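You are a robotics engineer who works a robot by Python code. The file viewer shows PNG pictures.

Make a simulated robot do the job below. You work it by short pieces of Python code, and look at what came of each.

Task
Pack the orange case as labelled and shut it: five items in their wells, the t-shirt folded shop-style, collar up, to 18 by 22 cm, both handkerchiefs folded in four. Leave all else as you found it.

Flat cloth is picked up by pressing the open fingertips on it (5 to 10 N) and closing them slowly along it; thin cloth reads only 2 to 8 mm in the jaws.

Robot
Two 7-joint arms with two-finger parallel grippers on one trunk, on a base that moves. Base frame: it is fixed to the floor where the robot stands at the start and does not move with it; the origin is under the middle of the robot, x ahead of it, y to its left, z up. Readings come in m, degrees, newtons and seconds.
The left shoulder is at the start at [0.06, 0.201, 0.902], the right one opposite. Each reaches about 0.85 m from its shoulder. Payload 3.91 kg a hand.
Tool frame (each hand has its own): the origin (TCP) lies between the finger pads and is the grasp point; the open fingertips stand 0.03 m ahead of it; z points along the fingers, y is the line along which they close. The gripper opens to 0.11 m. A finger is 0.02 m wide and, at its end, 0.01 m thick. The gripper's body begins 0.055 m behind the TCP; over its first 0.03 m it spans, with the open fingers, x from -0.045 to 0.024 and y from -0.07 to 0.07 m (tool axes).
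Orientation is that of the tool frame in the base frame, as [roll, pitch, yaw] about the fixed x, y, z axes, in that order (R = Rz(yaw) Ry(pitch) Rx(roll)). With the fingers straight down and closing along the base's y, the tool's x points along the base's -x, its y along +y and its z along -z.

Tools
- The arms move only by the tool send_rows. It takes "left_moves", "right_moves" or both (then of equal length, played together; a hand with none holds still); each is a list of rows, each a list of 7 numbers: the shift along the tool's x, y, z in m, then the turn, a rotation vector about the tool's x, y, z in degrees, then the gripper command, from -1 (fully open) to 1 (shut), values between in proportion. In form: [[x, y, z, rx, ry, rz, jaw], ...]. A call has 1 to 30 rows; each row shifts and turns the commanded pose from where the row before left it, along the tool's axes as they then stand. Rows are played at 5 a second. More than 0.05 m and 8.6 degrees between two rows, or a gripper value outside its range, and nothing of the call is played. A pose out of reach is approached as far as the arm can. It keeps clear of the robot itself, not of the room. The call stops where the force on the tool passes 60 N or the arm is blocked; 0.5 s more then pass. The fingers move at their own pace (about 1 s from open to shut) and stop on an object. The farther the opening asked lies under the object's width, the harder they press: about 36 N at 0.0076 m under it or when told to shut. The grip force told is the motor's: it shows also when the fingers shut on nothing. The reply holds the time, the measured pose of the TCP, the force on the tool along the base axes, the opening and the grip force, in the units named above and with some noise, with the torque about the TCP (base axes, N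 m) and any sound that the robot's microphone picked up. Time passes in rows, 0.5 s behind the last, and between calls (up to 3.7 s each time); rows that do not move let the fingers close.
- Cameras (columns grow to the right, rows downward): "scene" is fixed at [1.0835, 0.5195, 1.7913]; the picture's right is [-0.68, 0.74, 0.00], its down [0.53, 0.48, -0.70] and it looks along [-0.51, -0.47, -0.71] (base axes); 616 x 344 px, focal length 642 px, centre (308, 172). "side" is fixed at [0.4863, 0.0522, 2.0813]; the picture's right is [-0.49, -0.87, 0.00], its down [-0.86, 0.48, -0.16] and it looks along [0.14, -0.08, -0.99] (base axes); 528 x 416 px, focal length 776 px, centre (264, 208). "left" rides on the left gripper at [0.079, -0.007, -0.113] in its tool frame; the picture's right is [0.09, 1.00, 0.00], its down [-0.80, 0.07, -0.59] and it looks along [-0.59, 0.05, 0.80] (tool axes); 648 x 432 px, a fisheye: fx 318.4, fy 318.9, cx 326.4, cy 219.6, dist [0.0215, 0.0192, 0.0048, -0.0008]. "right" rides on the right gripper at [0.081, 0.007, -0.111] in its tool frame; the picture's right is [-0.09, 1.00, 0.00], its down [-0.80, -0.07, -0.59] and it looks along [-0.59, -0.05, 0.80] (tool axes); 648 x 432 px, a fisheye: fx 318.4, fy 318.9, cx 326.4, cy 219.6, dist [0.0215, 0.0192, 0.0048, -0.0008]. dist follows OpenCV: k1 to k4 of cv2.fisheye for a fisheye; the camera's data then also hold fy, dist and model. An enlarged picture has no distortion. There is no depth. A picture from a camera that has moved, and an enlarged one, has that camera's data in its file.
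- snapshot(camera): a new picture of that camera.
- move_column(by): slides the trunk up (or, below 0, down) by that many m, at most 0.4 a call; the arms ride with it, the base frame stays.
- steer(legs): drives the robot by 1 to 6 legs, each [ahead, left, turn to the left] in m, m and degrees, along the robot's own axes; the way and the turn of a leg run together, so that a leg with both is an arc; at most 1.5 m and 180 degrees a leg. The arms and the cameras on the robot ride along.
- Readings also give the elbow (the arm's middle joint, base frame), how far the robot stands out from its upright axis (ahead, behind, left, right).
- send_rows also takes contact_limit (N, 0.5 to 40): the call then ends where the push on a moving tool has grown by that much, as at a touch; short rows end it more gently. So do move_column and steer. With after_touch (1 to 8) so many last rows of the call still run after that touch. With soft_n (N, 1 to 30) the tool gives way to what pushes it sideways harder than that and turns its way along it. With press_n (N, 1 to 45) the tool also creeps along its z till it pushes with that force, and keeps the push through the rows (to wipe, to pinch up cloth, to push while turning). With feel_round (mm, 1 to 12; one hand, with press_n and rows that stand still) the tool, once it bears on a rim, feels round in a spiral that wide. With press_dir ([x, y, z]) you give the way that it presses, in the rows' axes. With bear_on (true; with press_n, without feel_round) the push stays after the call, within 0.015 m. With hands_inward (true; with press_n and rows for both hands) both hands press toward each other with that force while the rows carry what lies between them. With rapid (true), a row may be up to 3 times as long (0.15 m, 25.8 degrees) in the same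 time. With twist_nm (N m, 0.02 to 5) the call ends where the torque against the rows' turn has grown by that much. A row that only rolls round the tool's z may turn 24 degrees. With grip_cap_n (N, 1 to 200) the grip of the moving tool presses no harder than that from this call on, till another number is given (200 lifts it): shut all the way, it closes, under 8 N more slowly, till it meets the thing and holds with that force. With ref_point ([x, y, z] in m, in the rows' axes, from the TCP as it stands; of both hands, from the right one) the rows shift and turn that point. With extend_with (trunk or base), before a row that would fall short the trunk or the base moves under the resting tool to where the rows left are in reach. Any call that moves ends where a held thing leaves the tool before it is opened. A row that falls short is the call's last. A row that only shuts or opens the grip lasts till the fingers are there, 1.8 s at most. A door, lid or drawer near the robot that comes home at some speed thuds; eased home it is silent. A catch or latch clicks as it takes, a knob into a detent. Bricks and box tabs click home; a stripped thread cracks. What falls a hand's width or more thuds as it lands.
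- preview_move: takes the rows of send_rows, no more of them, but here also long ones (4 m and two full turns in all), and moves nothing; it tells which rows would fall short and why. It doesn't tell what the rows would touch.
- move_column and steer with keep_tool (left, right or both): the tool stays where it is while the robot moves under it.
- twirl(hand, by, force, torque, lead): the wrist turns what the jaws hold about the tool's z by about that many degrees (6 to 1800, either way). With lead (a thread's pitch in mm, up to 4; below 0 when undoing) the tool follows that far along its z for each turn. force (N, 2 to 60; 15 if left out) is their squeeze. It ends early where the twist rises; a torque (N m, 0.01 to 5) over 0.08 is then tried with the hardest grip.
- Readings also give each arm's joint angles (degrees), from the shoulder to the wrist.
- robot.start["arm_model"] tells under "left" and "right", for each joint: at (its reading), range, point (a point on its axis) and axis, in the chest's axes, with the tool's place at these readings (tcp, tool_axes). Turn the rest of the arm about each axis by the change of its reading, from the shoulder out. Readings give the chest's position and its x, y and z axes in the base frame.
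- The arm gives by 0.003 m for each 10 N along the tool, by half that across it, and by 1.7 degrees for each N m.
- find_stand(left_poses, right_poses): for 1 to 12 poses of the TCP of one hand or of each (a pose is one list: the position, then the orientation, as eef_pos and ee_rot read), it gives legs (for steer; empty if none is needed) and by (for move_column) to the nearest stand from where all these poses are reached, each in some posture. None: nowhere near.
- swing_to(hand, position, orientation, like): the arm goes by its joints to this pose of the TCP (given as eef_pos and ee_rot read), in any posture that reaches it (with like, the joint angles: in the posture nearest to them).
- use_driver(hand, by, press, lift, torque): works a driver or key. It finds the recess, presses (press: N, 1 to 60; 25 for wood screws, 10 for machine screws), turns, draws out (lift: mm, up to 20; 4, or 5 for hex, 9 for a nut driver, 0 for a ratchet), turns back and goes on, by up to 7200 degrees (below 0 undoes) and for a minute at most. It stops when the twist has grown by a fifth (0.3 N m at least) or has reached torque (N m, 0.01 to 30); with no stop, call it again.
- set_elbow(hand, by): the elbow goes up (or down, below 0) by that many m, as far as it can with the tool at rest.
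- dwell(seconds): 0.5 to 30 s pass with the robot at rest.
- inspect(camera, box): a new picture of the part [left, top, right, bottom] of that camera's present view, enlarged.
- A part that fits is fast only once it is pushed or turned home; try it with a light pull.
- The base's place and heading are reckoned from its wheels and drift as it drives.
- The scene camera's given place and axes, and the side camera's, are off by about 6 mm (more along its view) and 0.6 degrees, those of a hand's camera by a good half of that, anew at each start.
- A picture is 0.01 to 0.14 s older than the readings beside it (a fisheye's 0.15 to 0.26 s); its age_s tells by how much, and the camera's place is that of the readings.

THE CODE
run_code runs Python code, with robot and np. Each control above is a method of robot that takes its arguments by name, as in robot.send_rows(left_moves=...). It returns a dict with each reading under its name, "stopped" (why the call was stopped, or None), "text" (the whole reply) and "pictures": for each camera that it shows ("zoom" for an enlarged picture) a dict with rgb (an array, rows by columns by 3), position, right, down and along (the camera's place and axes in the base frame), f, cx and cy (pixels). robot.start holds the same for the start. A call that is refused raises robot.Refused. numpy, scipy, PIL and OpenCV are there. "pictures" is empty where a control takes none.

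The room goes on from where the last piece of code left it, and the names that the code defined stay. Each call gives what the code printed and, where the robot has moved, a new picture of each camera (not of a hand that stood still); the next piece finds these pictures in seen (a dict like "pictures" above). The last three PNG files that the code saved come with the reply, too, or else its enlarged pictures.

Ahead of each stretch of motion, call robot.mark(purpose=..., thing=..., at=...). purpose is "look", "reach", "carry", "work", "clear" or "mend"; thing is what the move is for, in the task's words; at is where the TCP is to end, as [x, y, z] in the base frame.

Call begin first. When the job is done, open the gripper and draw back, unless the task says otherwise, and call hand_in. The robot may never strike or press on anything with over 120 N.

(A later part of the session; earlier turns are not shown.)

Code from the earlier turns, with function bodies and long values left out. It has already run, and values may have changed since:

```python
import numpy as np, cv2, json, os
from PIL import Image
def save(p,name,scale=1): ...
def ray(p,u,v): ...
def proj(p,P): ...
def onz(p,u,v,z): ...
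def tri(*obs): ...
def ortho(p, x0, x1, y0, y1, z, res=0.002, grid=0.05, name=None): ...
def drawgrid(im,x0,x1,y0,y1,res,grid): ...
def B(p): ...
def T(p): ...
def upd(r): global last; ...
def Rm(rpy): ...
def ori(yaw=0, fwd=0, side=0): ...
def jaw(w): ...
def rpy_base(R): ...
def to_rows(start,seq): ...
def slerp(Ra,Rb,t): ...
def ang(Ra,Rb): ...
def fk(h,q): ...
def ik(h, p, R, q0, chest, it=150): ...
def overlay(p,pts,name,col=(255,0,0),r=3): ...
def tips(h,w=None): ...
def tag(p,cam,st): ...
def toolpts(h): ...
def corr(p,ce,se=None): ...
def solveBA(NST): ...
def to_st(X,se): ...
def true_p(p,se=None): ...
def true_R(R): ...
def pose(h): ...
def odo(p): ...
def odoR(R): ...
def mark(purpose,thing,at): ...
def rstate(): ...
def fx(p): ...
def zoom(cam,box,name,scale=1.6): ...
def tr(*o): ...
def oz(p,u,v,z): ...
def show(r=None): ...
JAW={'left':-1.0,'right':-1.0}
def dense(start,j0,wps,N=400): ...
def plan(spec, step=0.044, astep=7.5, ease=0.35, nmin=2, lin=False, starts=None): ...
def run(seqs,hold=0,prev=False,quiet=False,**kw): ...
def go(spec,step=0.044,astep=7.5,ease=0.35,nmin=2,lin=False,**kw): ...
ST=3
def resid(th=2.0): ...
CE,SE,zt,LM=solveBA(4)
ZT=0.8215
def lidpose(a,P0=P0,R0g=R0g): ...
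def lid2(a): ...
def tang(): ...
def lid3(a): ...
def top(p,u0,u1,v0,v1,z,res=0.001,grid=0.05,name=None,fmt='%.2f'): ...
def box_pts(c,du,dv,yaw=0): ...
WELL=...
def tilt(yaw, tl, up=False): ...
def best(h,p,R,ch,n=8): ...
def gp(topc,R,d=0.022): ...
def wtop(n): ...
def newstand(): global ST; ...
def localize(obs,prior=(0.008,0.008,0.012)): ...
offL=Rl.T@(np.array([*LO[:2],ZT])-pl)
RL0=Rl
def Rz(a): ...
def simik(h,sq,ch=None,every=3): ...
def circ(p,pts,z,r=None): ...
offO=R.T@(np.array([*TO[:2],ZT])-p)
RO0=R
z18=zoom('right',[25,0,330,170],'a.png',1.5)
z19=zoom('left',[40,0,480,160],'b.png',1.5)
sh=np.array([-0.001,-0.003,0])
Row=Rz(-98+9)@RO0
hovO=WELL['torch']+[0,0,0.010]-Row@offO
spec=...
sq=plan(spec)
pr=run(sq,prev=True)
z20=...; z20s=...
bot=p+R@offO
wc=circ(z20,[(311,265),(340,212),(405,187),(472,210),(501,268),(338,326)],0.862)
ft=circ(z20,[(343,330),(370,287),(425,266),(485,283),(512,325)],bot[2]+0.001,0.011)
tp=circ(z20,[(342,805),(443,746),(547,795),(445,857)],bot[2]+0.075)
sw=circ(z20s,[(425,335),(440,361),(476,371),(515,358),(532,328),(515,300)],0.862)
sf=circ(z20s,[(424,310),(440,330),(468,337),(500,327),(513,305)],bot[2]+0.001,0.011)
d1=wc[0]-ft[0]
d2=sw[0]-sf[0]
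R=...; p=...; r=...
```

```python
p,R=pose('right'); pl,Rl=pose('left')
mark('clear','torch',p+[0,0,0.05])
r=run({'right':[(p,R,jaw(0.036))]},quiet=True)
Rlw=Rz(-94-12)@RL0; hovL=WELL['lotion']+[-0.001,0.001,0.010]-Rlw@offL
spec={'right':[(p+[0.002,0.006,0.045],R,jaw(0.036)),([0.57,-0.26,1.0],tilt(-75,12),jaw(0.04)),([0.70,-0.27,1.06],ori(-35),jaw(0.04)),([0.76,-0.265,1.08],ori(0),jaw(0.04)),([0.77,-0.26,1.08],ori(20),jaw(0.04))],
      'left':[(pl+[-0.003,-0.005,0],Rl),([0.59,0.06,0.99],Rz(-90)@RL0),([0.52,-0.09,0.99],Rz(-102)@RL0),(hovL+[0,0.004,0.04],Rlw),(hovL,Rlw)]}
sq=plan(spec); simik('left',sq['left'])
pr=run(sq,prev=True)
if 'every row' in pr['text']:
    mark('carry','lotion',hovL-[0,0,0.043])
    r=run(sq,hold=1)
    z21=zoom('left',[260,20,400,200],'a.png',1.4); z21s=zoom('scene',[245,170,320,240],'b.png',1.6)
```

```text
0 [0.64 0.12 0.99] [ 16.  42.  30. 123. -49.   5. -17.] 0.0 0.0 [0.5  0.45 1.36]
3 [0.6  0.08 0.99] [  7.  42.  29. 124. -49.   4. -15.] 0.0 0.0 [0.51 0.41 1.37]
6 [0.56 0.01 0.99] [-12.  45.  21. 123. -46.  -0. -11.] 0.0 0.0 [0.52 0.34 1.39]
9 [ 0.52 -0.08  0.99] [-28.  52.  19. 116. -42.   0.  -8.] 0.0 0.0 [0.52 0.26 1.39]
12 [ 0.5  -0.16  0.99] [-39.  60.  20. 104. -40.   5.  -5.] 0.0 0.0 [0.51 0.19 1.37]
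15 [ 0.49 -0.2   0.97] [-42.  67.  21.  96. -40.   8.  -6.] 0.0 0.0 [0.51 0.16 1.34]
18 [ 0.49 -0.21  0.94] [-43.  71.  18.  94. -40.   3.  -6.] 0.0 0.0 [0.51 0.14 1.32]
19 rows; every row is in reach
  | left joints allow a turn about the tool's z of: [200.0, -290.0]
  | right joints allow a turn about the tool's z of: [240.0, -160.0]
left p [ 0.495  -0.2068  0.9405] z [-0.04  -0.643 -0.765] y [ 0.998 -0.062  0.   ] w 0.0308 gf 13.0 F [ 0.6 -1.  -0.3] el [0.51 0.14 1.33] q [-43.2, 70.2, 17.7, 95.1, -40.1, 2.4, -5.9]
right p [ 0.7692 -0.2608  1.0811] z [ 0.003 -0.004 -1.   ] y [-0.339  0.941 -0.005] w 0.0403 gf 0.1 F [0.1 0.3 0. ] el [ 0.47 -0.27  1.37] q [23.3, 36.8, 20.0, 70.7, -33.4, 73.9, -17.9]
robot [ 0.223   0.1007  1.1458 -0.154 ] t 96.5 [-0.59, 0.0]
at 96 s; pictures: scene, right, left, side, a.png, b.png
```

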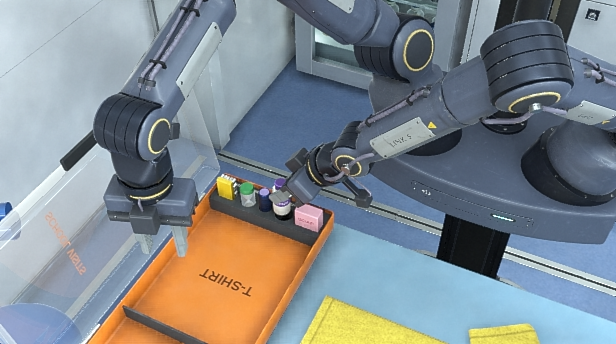

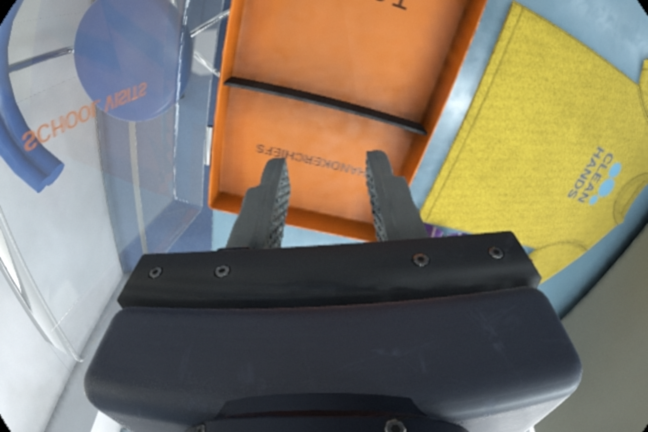

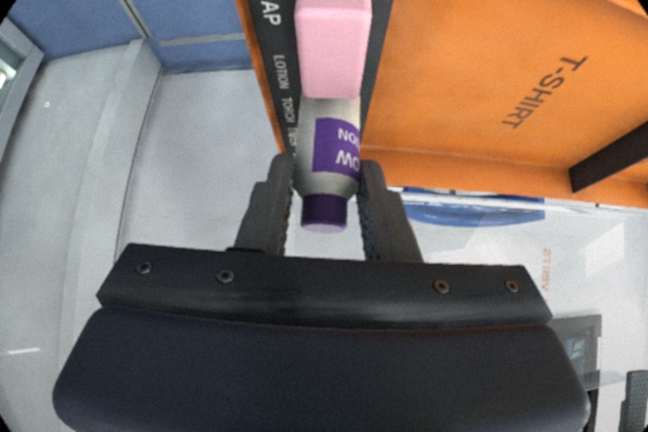

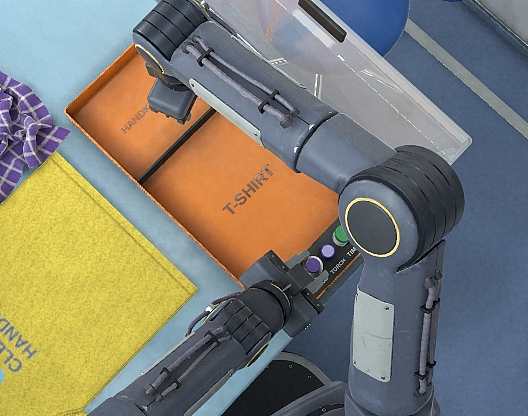

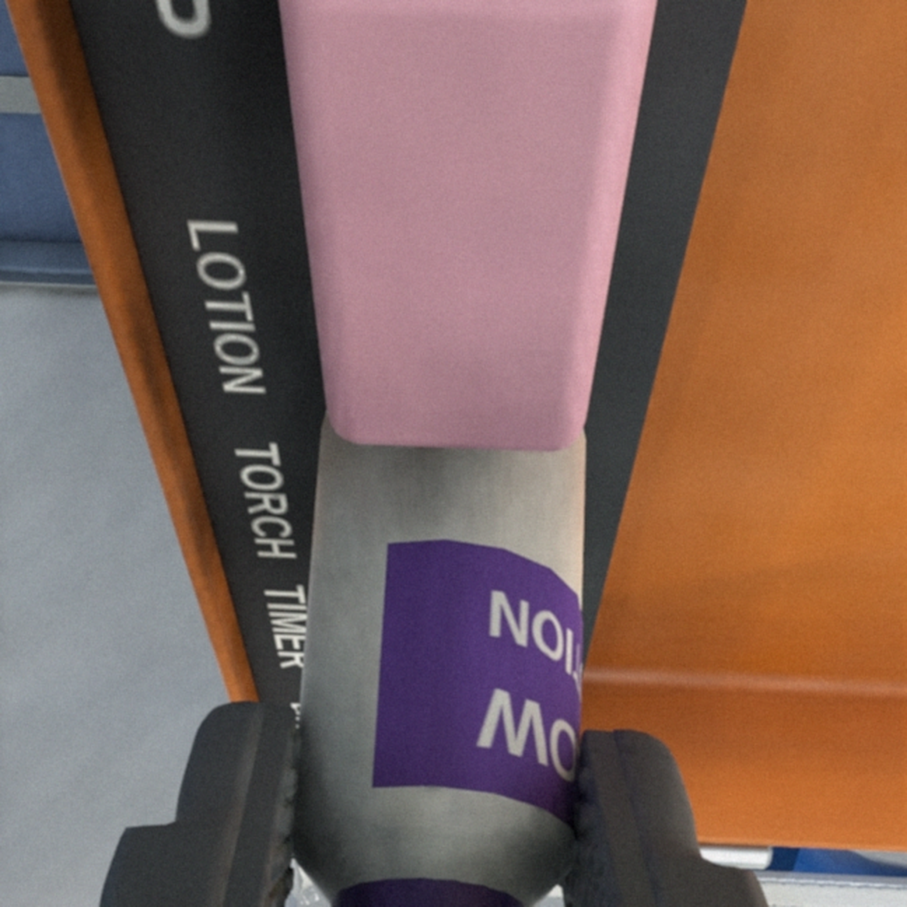

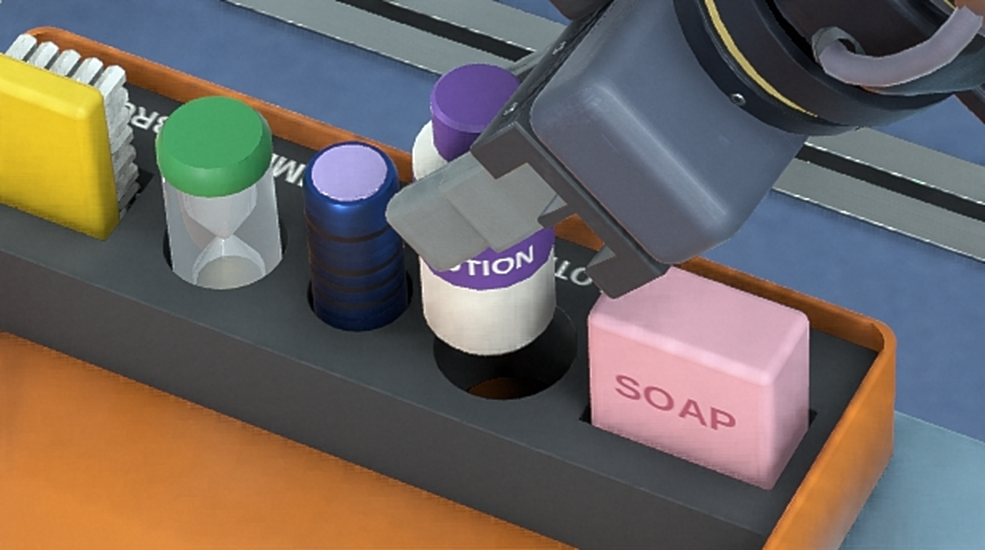

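```python
pl,Rl=pose('left'); bot=pl+Rl@offL; print('est foot',bot)
z21d=zoom('side',[290,215,360,290],'a.png',1.8)
sw=circ(z21s,[(433,348),(452,385),(500,399),(553,384),(577,343),(558,308)],0.862); sf=circ(z21s,[(424,312),(445,342),(490,354),(535,340),(556,305)],bot[2]+0.001,0.0155); print('scene',sw,sf,sw[0]-sf[0])
print('cap scene',circ(z21s,[(433,92),(478,64),(520,80),(450,116)],bot[2]+0.0755))
print('block edge hand',oz(z21,745,0,0.862),oz(z21,592,650,0.862),'body',oz(z21,322,440,bot[2]+0.008),oz(z21,586,445,bot[2]+0.008))
```

```text
est foot [ 0.4943 -0.2193  0.8729]
scene (array([ 0.4949, -0.2204]), np.float64(0.017379846639768593), np.float64(0.00024293586169690448)) (array([ 0.4943, -0.2241]), 0.0155, np.float64(0.00047411307224586724)) [0.0007 0.0037]
cap scene (array([ 0.4943, -0.2235]), np.float64(0.009955073524552696), np.float64(0.000634620576946696))
block edge hand [ 0.5187 -0.1748  0.862 ] [ 0.5188 -0.2962  0.862 ] body [ 0.4791 -0.2139  0.8809] [ 0.5091 -0.2125  0.8809]
at 96 s; pictures: a.png
```

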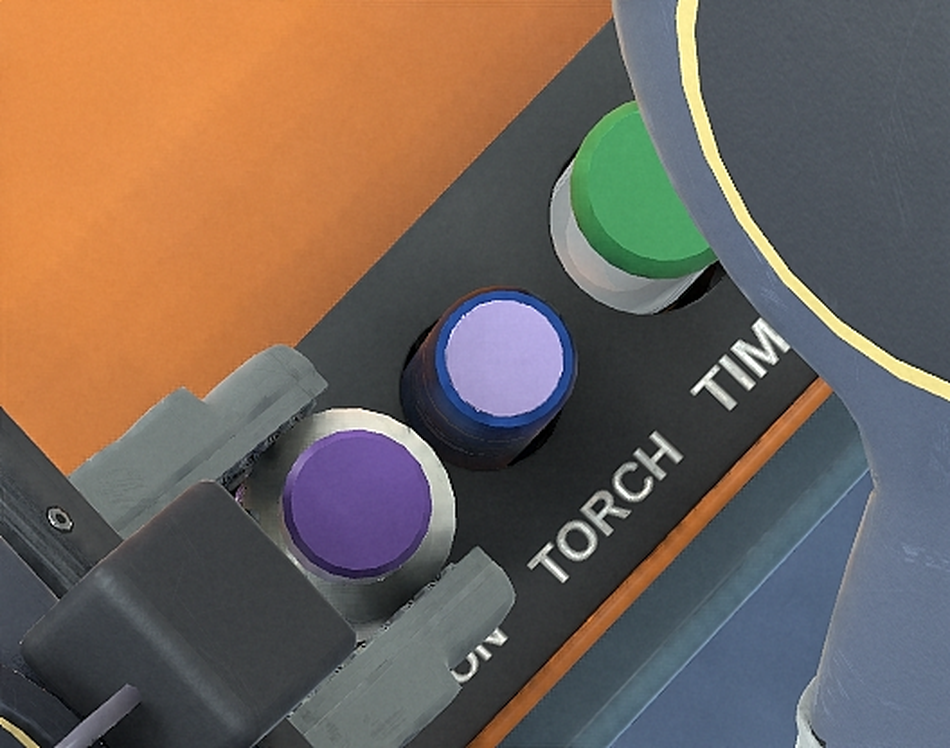

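```python
c=oz(z21d,360,499,bot[2]+0.0755); print('cap side',c,'torch top',oz(z21d,504,358,0.9035))
d=0.5*(sw[0]-sf[0])+0.5*(WELL['lotion'][:2]-c[:2]); print(d)
if np.linalg.norm(d-(sw[0]-sf[0]))<0.0015:
    tgt=pl+np.r_[d,0]
    mark('carry','lotion',tgt-[0,0,0.044])
    r=run({'left':[(tgt-[0,0,dz],Rl,1.0) for dz in (0.002,0.006,0.014,0.026,0.038,0.043,0.048)]},contact_limit=4)
    pl,Rl=pose('left'); print('bottom',pl+Rl@offL)
```

```text
cap side [ 0.4956 -0.2243  0.9484] torch top [ 0.495  -0.2605  0.9035]
[0.     0.0038]
STOPPED: stopped in row 7 (left hand): the force on the tool changed by as much as was asked; the commanded pose now lies on the row's line, as far along as the tool got
  | left joints allow a turn about the tool's z of: [230.0, -50.0]
  | stopped in row 7 (left hand): the force on the tool changed by as much as was asked; the commanded pose now lies on the row's line, as far along as the tool got
left p [ 0.4957 -0.2034  0.8962] z [-0.04  -0.643 -0.765] y [ 0.998 -0.062  0.   ] w 0.0308 gf 12.6 F [ 0.8 -1.   0.1] el [0.52 0.12 1.3 ] q [-44.2, 75.6, 13.7, 94.1, -40.1, -3.3, -6.6]
right p [ 0.7686 -0.2607  1.0819] z [ 0.003 -0.004 -1.   ] y [-0.337  0.941 -0.005] w 0.0403 gf 0.0 F [ 0.1 -0.   0. ] el [ 0.46 -0.27  1.37] q [23.3, 36.7, 20.0, 70.8, -33.4, 74.0, -17.9]
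robot [ 0.2228  0.1006  1.1457 -0.154 ] t 99.3 [-0.59, 0.0]
bottom [ 0.4949 -0.2159  0.8286]
at 99 s; pictures: scene, left, side
```

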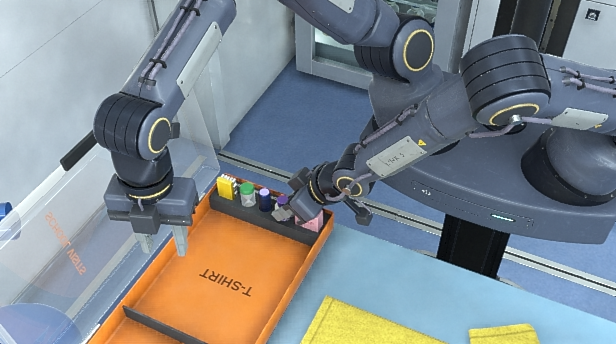

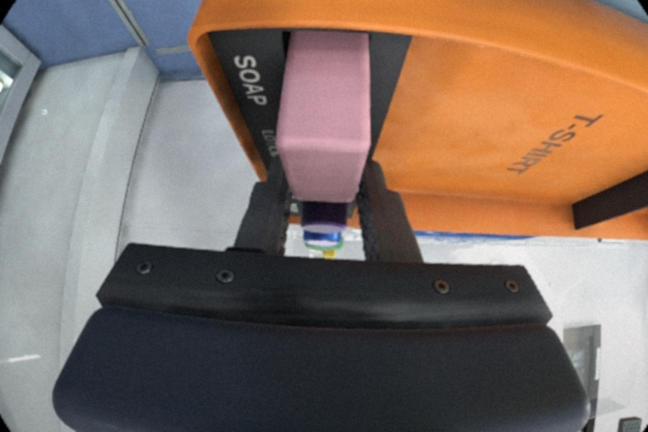

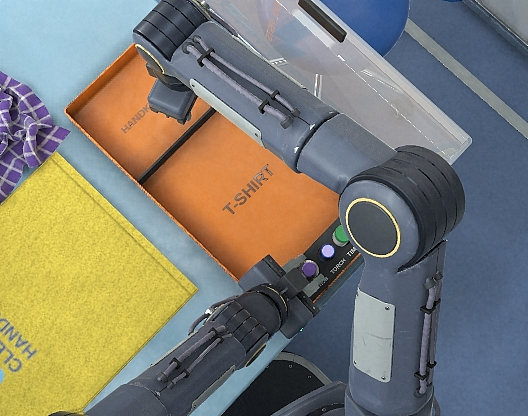

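```python
pl,Rl=pose('left'); p,R=pose('right')
mark('clear','lotion',pl+[0,0.02,0.06])
r=run({'left':[(pl,Rl,jaw(0.042))]},quiet=True)
RV=ori(90)
spec={'left':[(pl+[0.001,0.012,0.05],Rl,jaw(0.042)),([0.53,-0.08,1.0],tilt(-75,30),jaw(0.042)),([0.62,0.12,1.03],tilt(-10,5),jaw(0.042)),([0.70,0.26,1.04],ori(60),jaw(0.042)),([0.71,0.28,1.04],RV,jaw(0.042))],
      'right':[(p,R,jaw(0.04)),([0.77,-0.255,1.08],ori(25)),([0.78,-0.15,1.06],ori(60)),([0.785,-0.05,1.04],ori(85)),([0.785,-0.04,1.04],RV)]}
sq=plan(spec); simik('left',sq['left'],every=5)
pr=run(sq,prev=True)
if 'every row' in pr['text']:
    mark('reach','t-shirt',[0.858,0.322,0.853])
    r=run(sq,quiet=True)
    r=robot.steer(legs=[[0.067,-0.07,0.15]]); upd(r)
    r=robot.dwell(seconds=0.5); show(r); newstand()
    z22=zoom('scene',[205,160,335,240],'a.png',1.6)
```

```text
0 [ 0.5  -0.2   0.92] [-43.  73.  16.  96. -40.  -1.  -6.] 0.0 0.0 [0.52 0.13 1.32]
5 [ 0.54 -0.05  1.01] [-45.  44.   4. 115. -29.  12.   7.] 0.0 0.0 [0.45 0.23 1.43]
10 [0.59 0.06 1.02] [-44.  36.  -7. 115. -20.  29.  22.] 0.0 0.0 [0.42 0.27 1.45]
15 [0.64 0.15 1.03] [-41.  35. -18. 108. -14.  44.  38.] 0.0 0.0 [0.43 0.28 1.45]
20 [0.68 0.23 1.04] [-35.  36. -27. 101.  -6.  49.  54.] 0.0 0.0 [0.44 0.29 1.44]
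25 [0.71 0.27 1.04] [-34.  39. -37.  96.   3.  53.  77.] 0.0 0.0 [0.46 0.28 1.43]
28 [0.71 0.28 1.04] [-37.  41. -43.  95.   8.  53.  87.] 0.0 0.0 [0.46 0.26 1.43]
29 rows; every row is in reach
left p [0.7797 0.2077 1.0422] z [ 0.002  0.003 -1.   ] y [-1.     0.005 -0.002] w 0.042 gf 0.0 F [ 0.1 -0.  -0.4] el [0.53 0.2  1.43] q [-36.3, 40.1, -41.7, 95.1, 6.4, 53.3, 87.8]
right p [ 0.854  -0.1123  1.0401] z [ 0.003  0.002 -1.   ] y [-1.     0.001 -0.003] w 0.0403 gf 0.1 F [ 0.3  0.2 -0.3] el [ 0.6  -0.28  1.34] q [7.7, 49.7, 31.4, 75.4, -45.5, 72.2, -55.8]
robot [ 0.2921  0.0295  1.1467 -0.0997] t 108.7 [-0.591, -0.001]
at 109 s; pictures: scene, right, left, side, a.png
```

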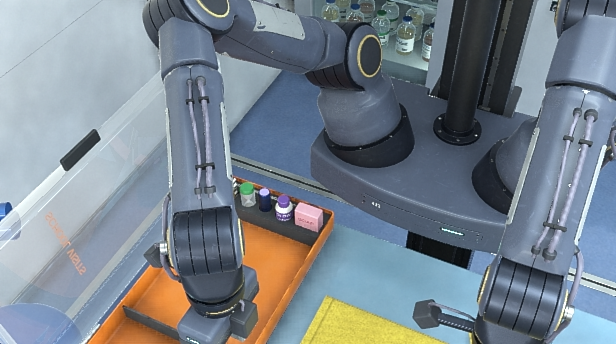

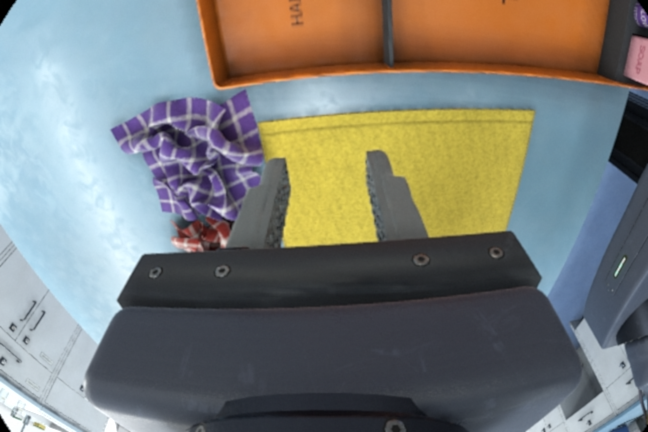

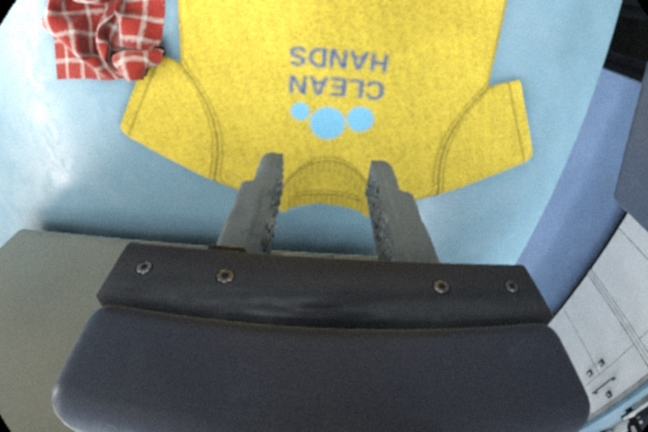

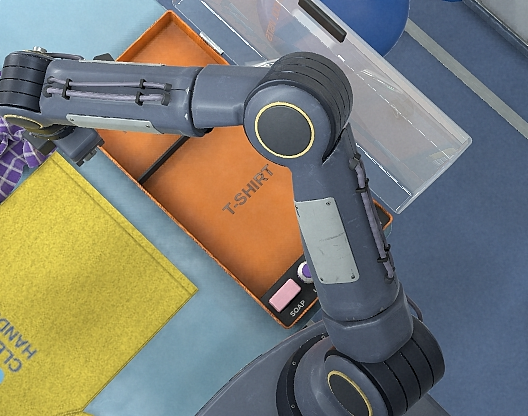

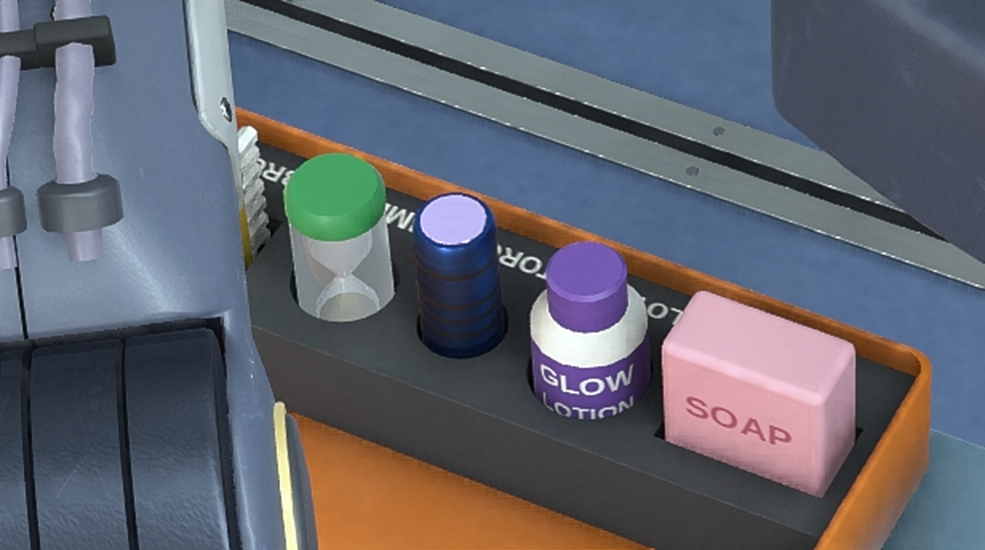

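```python
def snap(cam): 
    p=robot.snapshot(camera=cam)['pictures'][cam]; return fx(tag(dict(p),cam,ST))
sL=snap('left'); sR=snap('right')
localize([(T(LM['b2']),sL,328,122),(T(LM['b1']),sL,360,119),(T(LM['b3']),sL,300,111),(T(LM['slF2']),sL,121,128),(T(LM['hemN']),sR,534,111),(T(LM['hemF']),sR,261,122),(T(LM['pNR']),sR,246,90)])
z23=zoom('left',[110,20,540,230],'a.png',1.0); z24=zoom('right',[100,70,545,250],'b.png',1.0)
a=top(z23,0.46,1.14,0.0,0.46,ZT+0.001,0.0008,0.02); b=top(z24,0.46,1.14,-0.16,0.1,ZT+0.001,0.0008,0.02)
Image.fromarray(np.hstack([a,b])).save('c.png'); os.remove('a.png'); os.remove('b.png')
show()
```

```text
stand error [-7.9359 -6.0141  0.2033] resid mm [0.5 1.5 0.7 0.4 3.  3.2 1.2]
left p [0.7789 0.2071 1.0422] z [ 0.002  0.003 -1.   ] y [-1.     0.001 -0.002] w 0.042 gf 0.0 F [ 0.1 -0.  -0.4] el [0.52 0.2  1.43] q [-36.3, 40.1, -41.7, 95.1, 6.4, 53.3, 87.8]
right p [ 0.8547 -0.1126  1.0401] z [ 0.003  0.002 -1.   ] y [-1.    -0.003 -0.003] w 0.0403 gf 0.1 F [ 0.3  0.2 -0.3] el [ 0.61 -0.28  1.34] q [7.7, 49.7, 31.4, 75.4, -45.5, 72.2, -55.8]
robot [0.2921 0.0269 1.1467 0.1368] t 108.7 [-0.591, -0.001]
at 109 s; pictures: c.png
```

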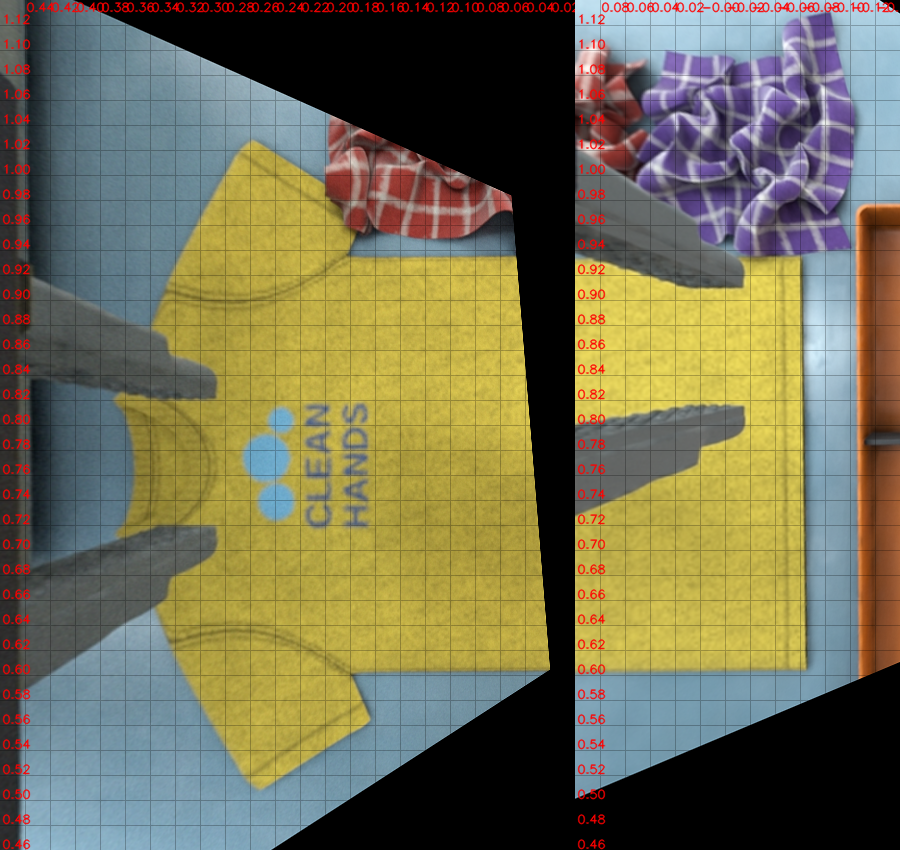

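```python
UC=0.769; ZP=ZT+0.031
A_L=np.array([UC+0.091,0.322,ZP]); A_R=np.array([UC+0.091,-0.066,ZP])
spec={'left':[(A_L+[-0.015,-0.02,0.06],RV,jaw(0.04)),(A_L+[0,0,0.006],RV,jaw(0.04))],'right':[(A_R+[0,-0.005,0.06],RV,jaw(0.04)),(A_R+[0,0,0.006],RV,jaw(0.04))]}
sq=plan(spec); simik('left',sq['left'],every=5)
pr=run(sq,prev=True)
if 'every row' in pr['text']:
    mark('reach','t-shirt',A_L)
    r=run(sq,grip_cap_n=200)
```

```text
0 [0.79 0.22 1.03] [-33.  43. -41.  93.   8.  52.  85.] 0.0 0.0 [0.54 0.2  1.42]
5 [0.86 0.32 0.87] [ -7.  64. -34.  74.  15.  44.  70.] 0.0 0.0 [0.65 0.24 1.3 ]
6 [0.86 0.32 0.86] [ -6.  66. -34.  72.  16.  44.  70.] 0.0 0.0 [0.66 0.25 1.29]
7 rows; every row is in reach
  | left joints allow a turn about the tool's z of: [280.0, -120.0]
  | right joints allow a turn about the tool's z of: [280.0, -130.0]
left p [0.8606 0.3209 0.8588] z [ 0.002  0.003 -1.   ] y [-1.     0.003 -0.002] w 0.042 gf 0.1 F [-0.1  0.  -0.3] el [0.65 0.25 1.29] q [-5.4, 64.8, -32.3, 73.0, 13.1, 43.2, 71.6]
right p [ 0.8595 -0.0659  0.8593] z [-0.     0.002 -1.   ] y [-1.    -0.004  0.   ] w 0.0403 gf 0.1 F [0.  0.1 0.2] el [ 0.67 -0.24  1.24] q [5.3, 70.4, 23.5, 72.6, -54.6, 55.2, -47.7]
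robot [0.2926 0.0274 1.1468 0.1368] t 111.2 [-0.591, -0.001]
at 111 s; pictures: scene, right, left, side
```

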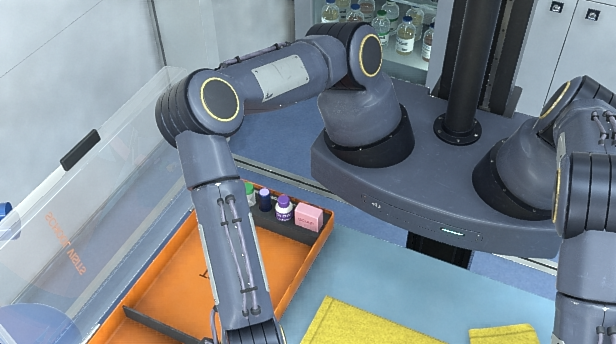

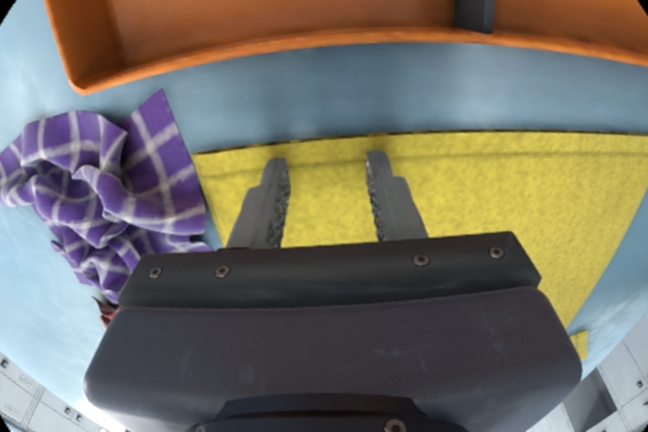

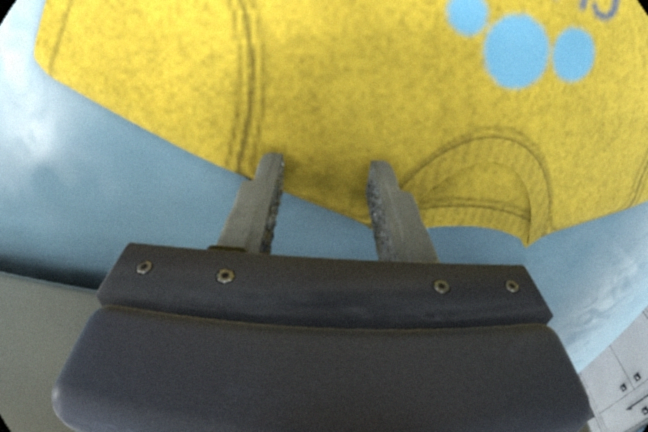

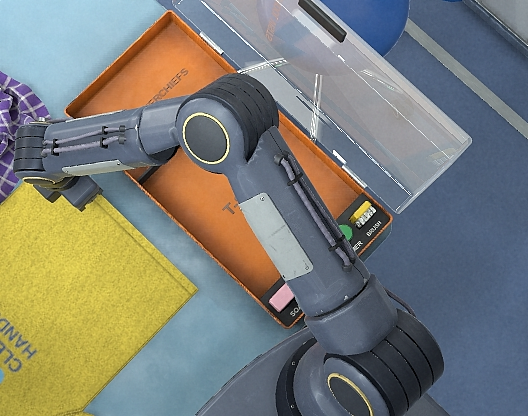

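```python
def pinch(hands,force=7,still=5,dw=0.006,**kw):
    rows={}
    w0=max((1-JAW[h])*0.055 for h in hands); n=int(np.ceil(w0/dw))
    for h in hands:
        j0=JAW[h]
        rows[h+'_moves']=[[0,0,0,0,0,0,j0]]*still+[[0,0,0,0,0,0,float(j0+(1-j0)*(k+1)/n)] for k in range(n)]+[[0,0,0,0,0,0,1.0]]
    r=robot.send_rows(**rows,press_n=force,**kw)
    for h in hands: JAW[h]=1.0
    show(r); return r
mark('work','t-shirt',A_L)
r=pinch(['left','right'])
za=zoom('left',[230,90,430,250],'a.png',1.0); zb_=zoom('right',[230,90,430,250],'b.png',1.0)
```

```text
| left joints allow a turn about the tool's z of: [280.0, -120.0]
  | right joints allow a turn about the tool's z of: [280.0, -130.0]
left p [0.8608 0.3213 0.8522] z [ 0.007 -0.003 -1.   ] y [-1.    -0.001 -0.007] w 0.0032 gf 35.7 F [ 0.2 -0.5  7.8] el [0.66 0.25 1.29] q [-4.6, 65.6, -31.8, 72.5, 13.5, 42.5, 71.3]
right p [ 0.8602 -0.0653  0.8519] z [ 0.005  0.002 -1.   ] y [-1.    -0.004 -0.005] w 0.0056 gf 4.1 F [0.5 0.6 7.9] el [ 0.67 -0.24  1.24] q [5.2, 71.4, 22.9, 72.0, -54.9, 54.3, -47.7]
robot [0.2916 0.0272 1.1468 0.1368] t 121.0 [-0.591, -0.001]
at 121 s; pictures: scene, right, left, side, a.png, b.png
```

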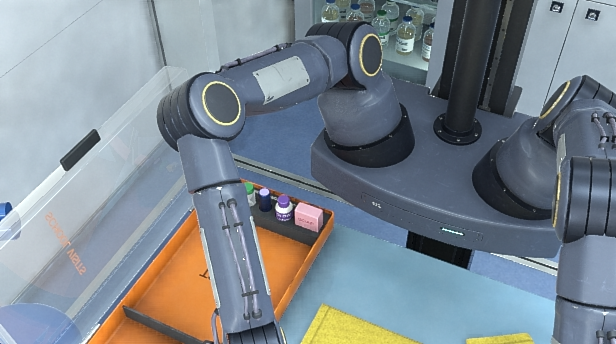

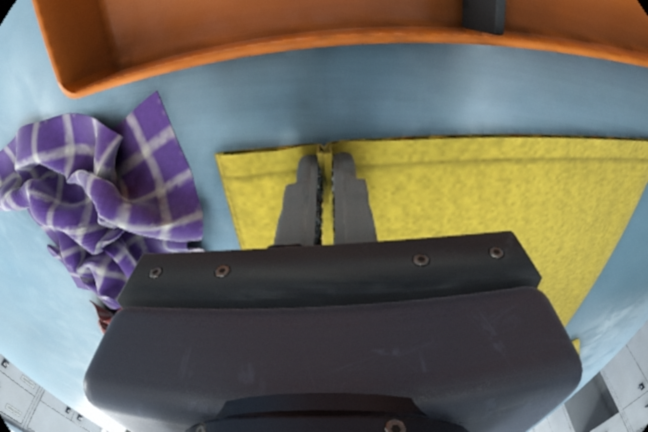

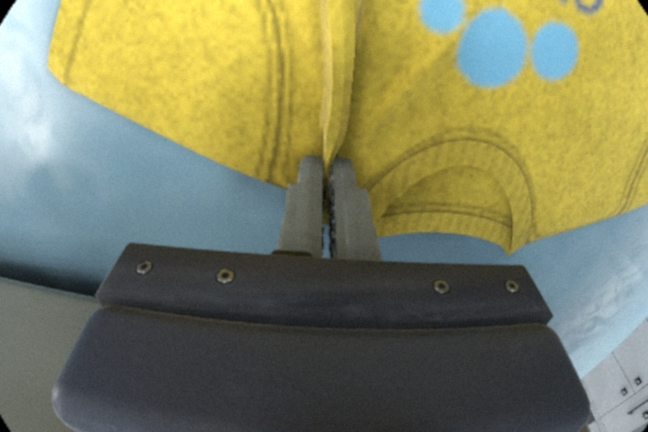

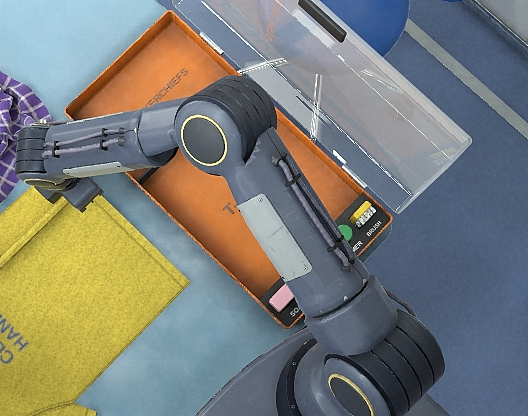

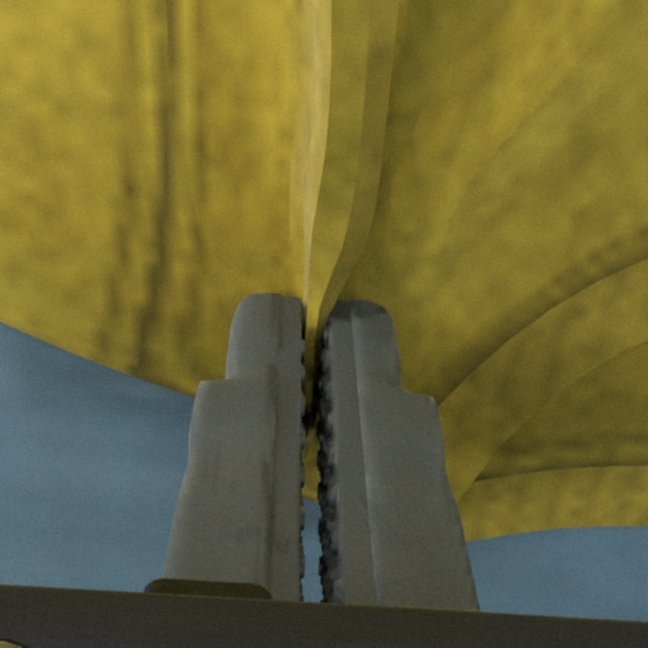

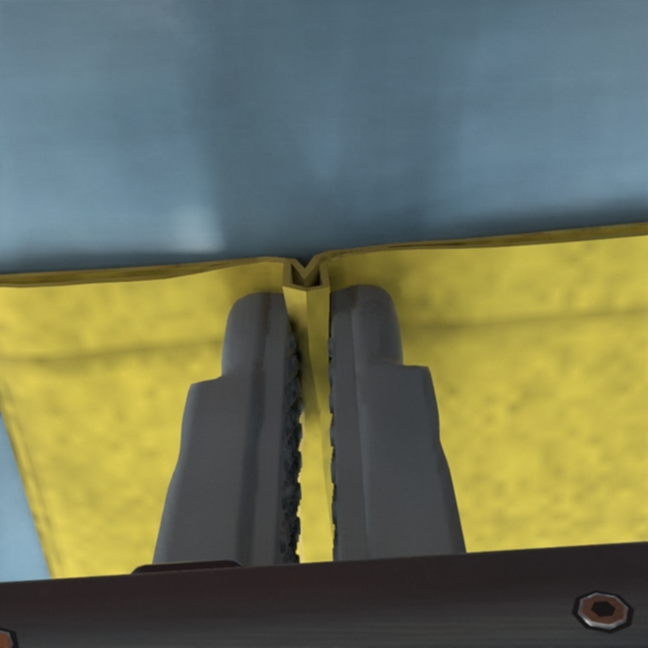

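```python
zb_=zoom('right',[296,128,352,184],'b.png',1.3)
zs_=zoom('side',[0,150,130,300],'a.png',1.8)
```

```text
at 121 s; pictures: b.png, a.png
```

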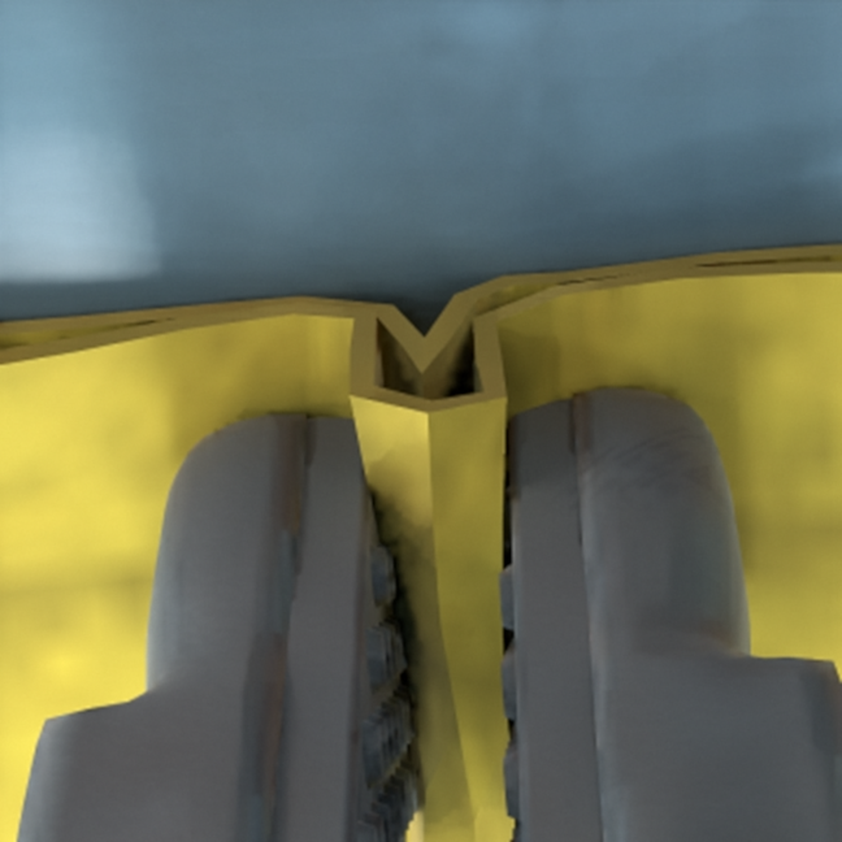

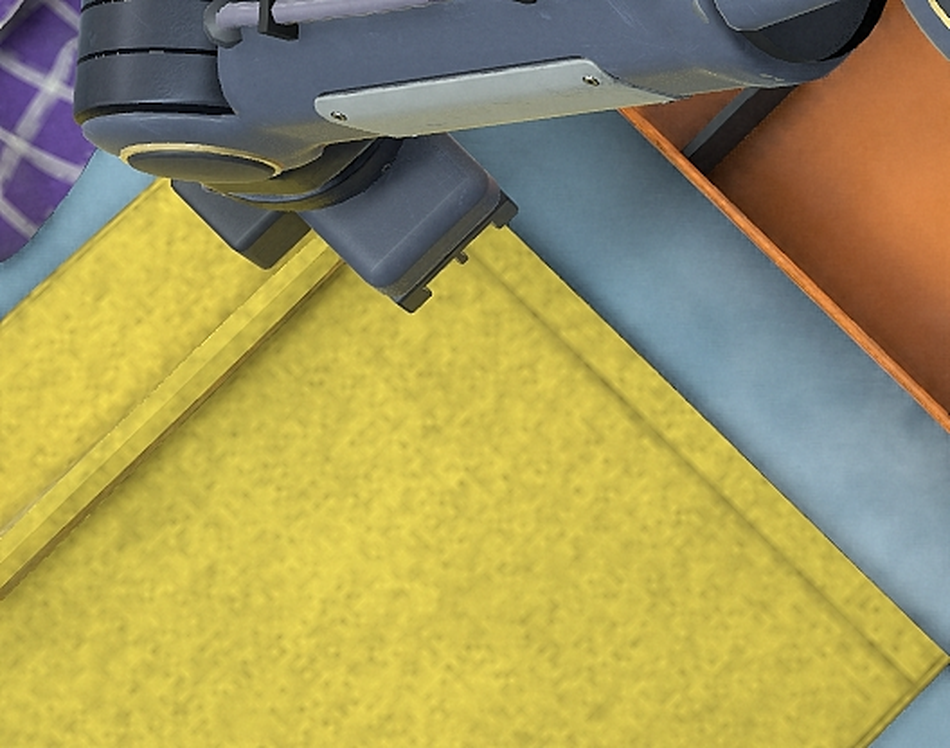

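```python
ZC=0.8520  # TCP height with the fingertips on the cloth
def two(pathL,pathR,RL=None,RR=None,jw=None):
    return {'left':[(p,RL[i] if RL else None,jw) for i,p in enumerate(pathL)],'right':[(p,RR[i] if RR else None,jw) for i,p in enumerate(pathR)]}
pl,Rl=pose('left'); p,R=pose('right')
path=[(0.858,0.012,0.0),(0.835,0.05,0.001),(0.775,0.11,0.002),(0.695,0.172,0.002)]
spec=two([[u,0.3213+s,ZC+h] for u,h,s in path],[[u,-0.0655-s,ZC+h] for u,h,s in path],[RV]*4,[RV]*4,1.0)
sq=plan(spec,step=0.025)
sq={h:[(pose(h)[0]+[0,0,0.001],RV,1.0)]*2+sq[h] for h in sq}
mark('work','t-shirt',[0.695,0.323,ZC+0.172])
r=run(sq,hold=2)
za=zoom('left',[120,0,530,250],'a.png',1.4); zb_=zoom('right',[120,40,530,260],'b.png',1.4)
```

```text
| left joints allow a turn about the tool's z of: [280.0, -150.0]
  | right joints allow a turn about the tool's z of: [300.0, -150.0]
left p [0.6954 0.323  1.0219] z [-0.005 -0.    -1.   ] y [-1.    -0.001  0.005] w 0.0032 gf 36.0 F [-0.1 -0.6 -0.5] el [0.49 0.26 1.45] q [-27.4, 27.5, -47.0, 111.4, 0.4, 43.8, 74.5]
right p [ 0.6957 -0.0668  1.0214] z [-0.002  0.    -1.   ] y [-1.     0.006  0.002] w 0.0032 gf 35.4 F [ 0.4  0.7 -0.3] el [ 0.55 -0.28  1.4 ] q [4.5, 35.9, 31.9, 110.9, -45.3, 56.6, -33.9]
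robot [0.2914 0.0273 1.1473 0.1368] t 125.3 [-0.591, -0.001]
at 125 s; pictures: scene, right, left, side, a.png, b.png
```

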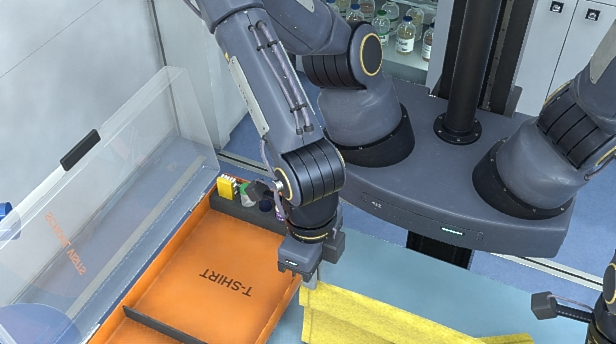

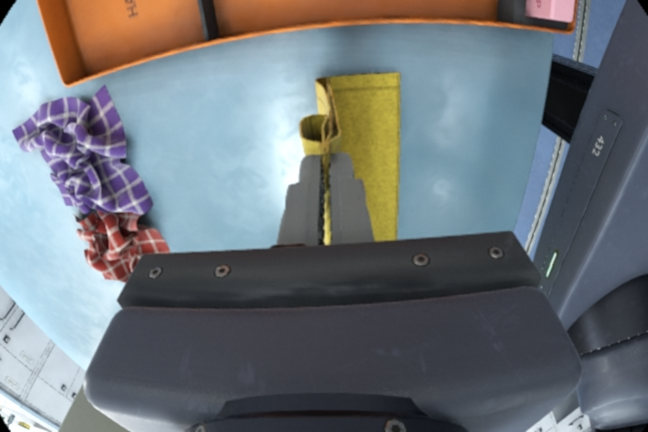

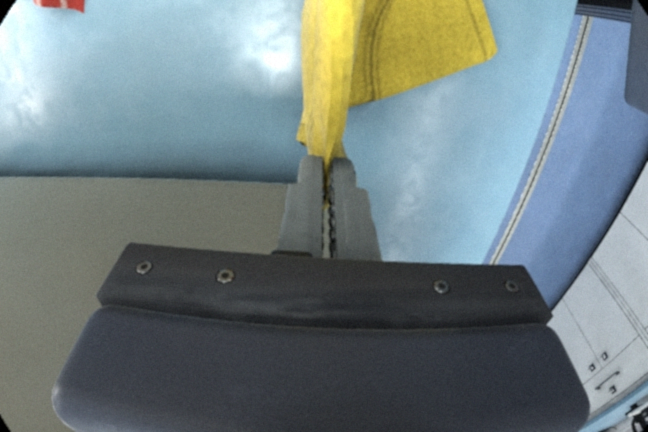

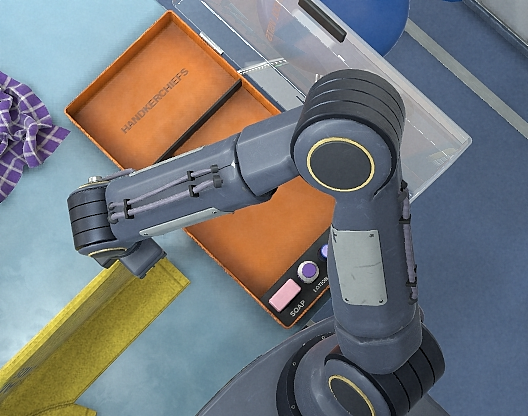

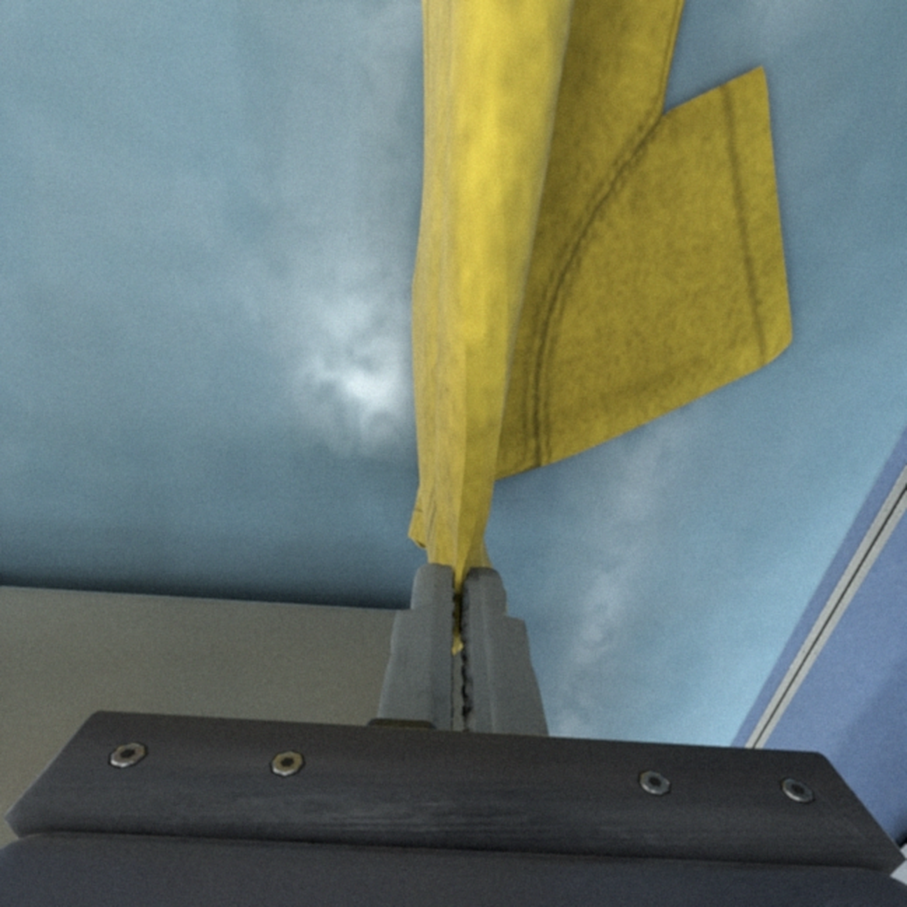

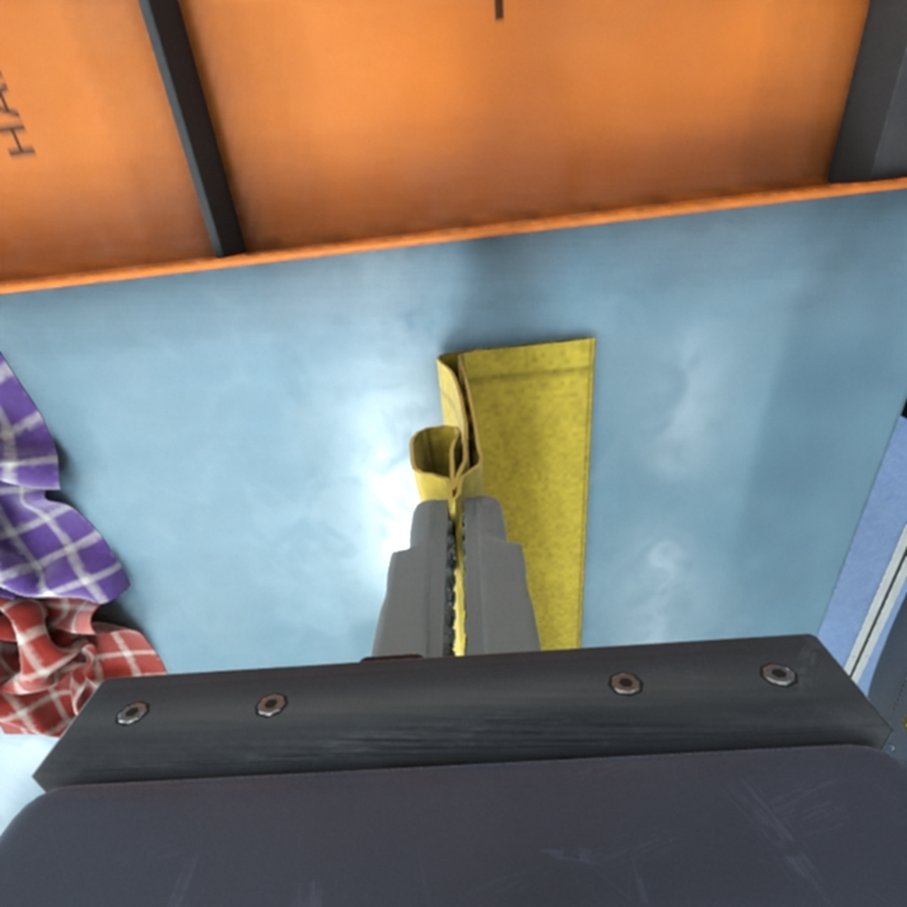

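```python
def tcp(tip,R): return np.asarray(tip,float)-0.03*R[:,2]
ZS=ZC-0.03
path=[(0.725,0.145,0),(0.79,0.092,-4),(0.85,0.042,-10),(0.885,0.010,-15)]
Rs_=[ori(90,t) for u,h,t in path]
spec=two([tcp([u,0.3233,ZS+h],R_) for (u,h,t),R_ in zip(path,Rs_)],[tcp([u,-0.0675,ZS+h],R_) for (u,h,t),R_ in zip(path,Rs_)],Rs_,Rs_,1.0)
sq=plan(spec,step=0.022)
pr=run(sq,prev=True)
if 'every row' in pr['text']:
    mark('work','t-shirt',sq['left'][-1][0])
    r=run(sq,hold=1)
    za=zoom('left',[120,0,640,250],'a.png',1.4); zb_=zoom('right',[250,90,500,260],'b.png',1.4)
```

```text
13 rows; every row is in reach
  | left joints allow a turn about the tool's z of: [260.0, -100.0]
  | right joints allow a turn about the tool's z of: [250.0, -110.0]
left p [0.8928 0.3234 0.8608] z [-0.259  0.    -0.966] y [-0.966  0.001  0.259] w 0.0032 gf 36.1 F [ 0.3 -0.7 -0.2] el [0.68 0.25 1.21] q [0.2, 77.9, -33.6, 41.7, 11.0, 75.1, 77.0]
right p [ 0.8924 -0.0673  0.86  ] z [-0.262 -0.006 -0.965] y [-0.965 -0.003  0.262] w 0.0032 gf 36.2 F [-0.5  0.8 -0.2] el [ 0.69 -0.2   1.18] q [1.6, 83.4, 24.9, 41.0, -43.3, 80.9, -65.4]
robot [0.2929 0.0276 1.1473 0.1368] t 128.6 [-0.591, -0.001]
at 129 s; pictures: scene, right, left, side, a.png, b.png
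```

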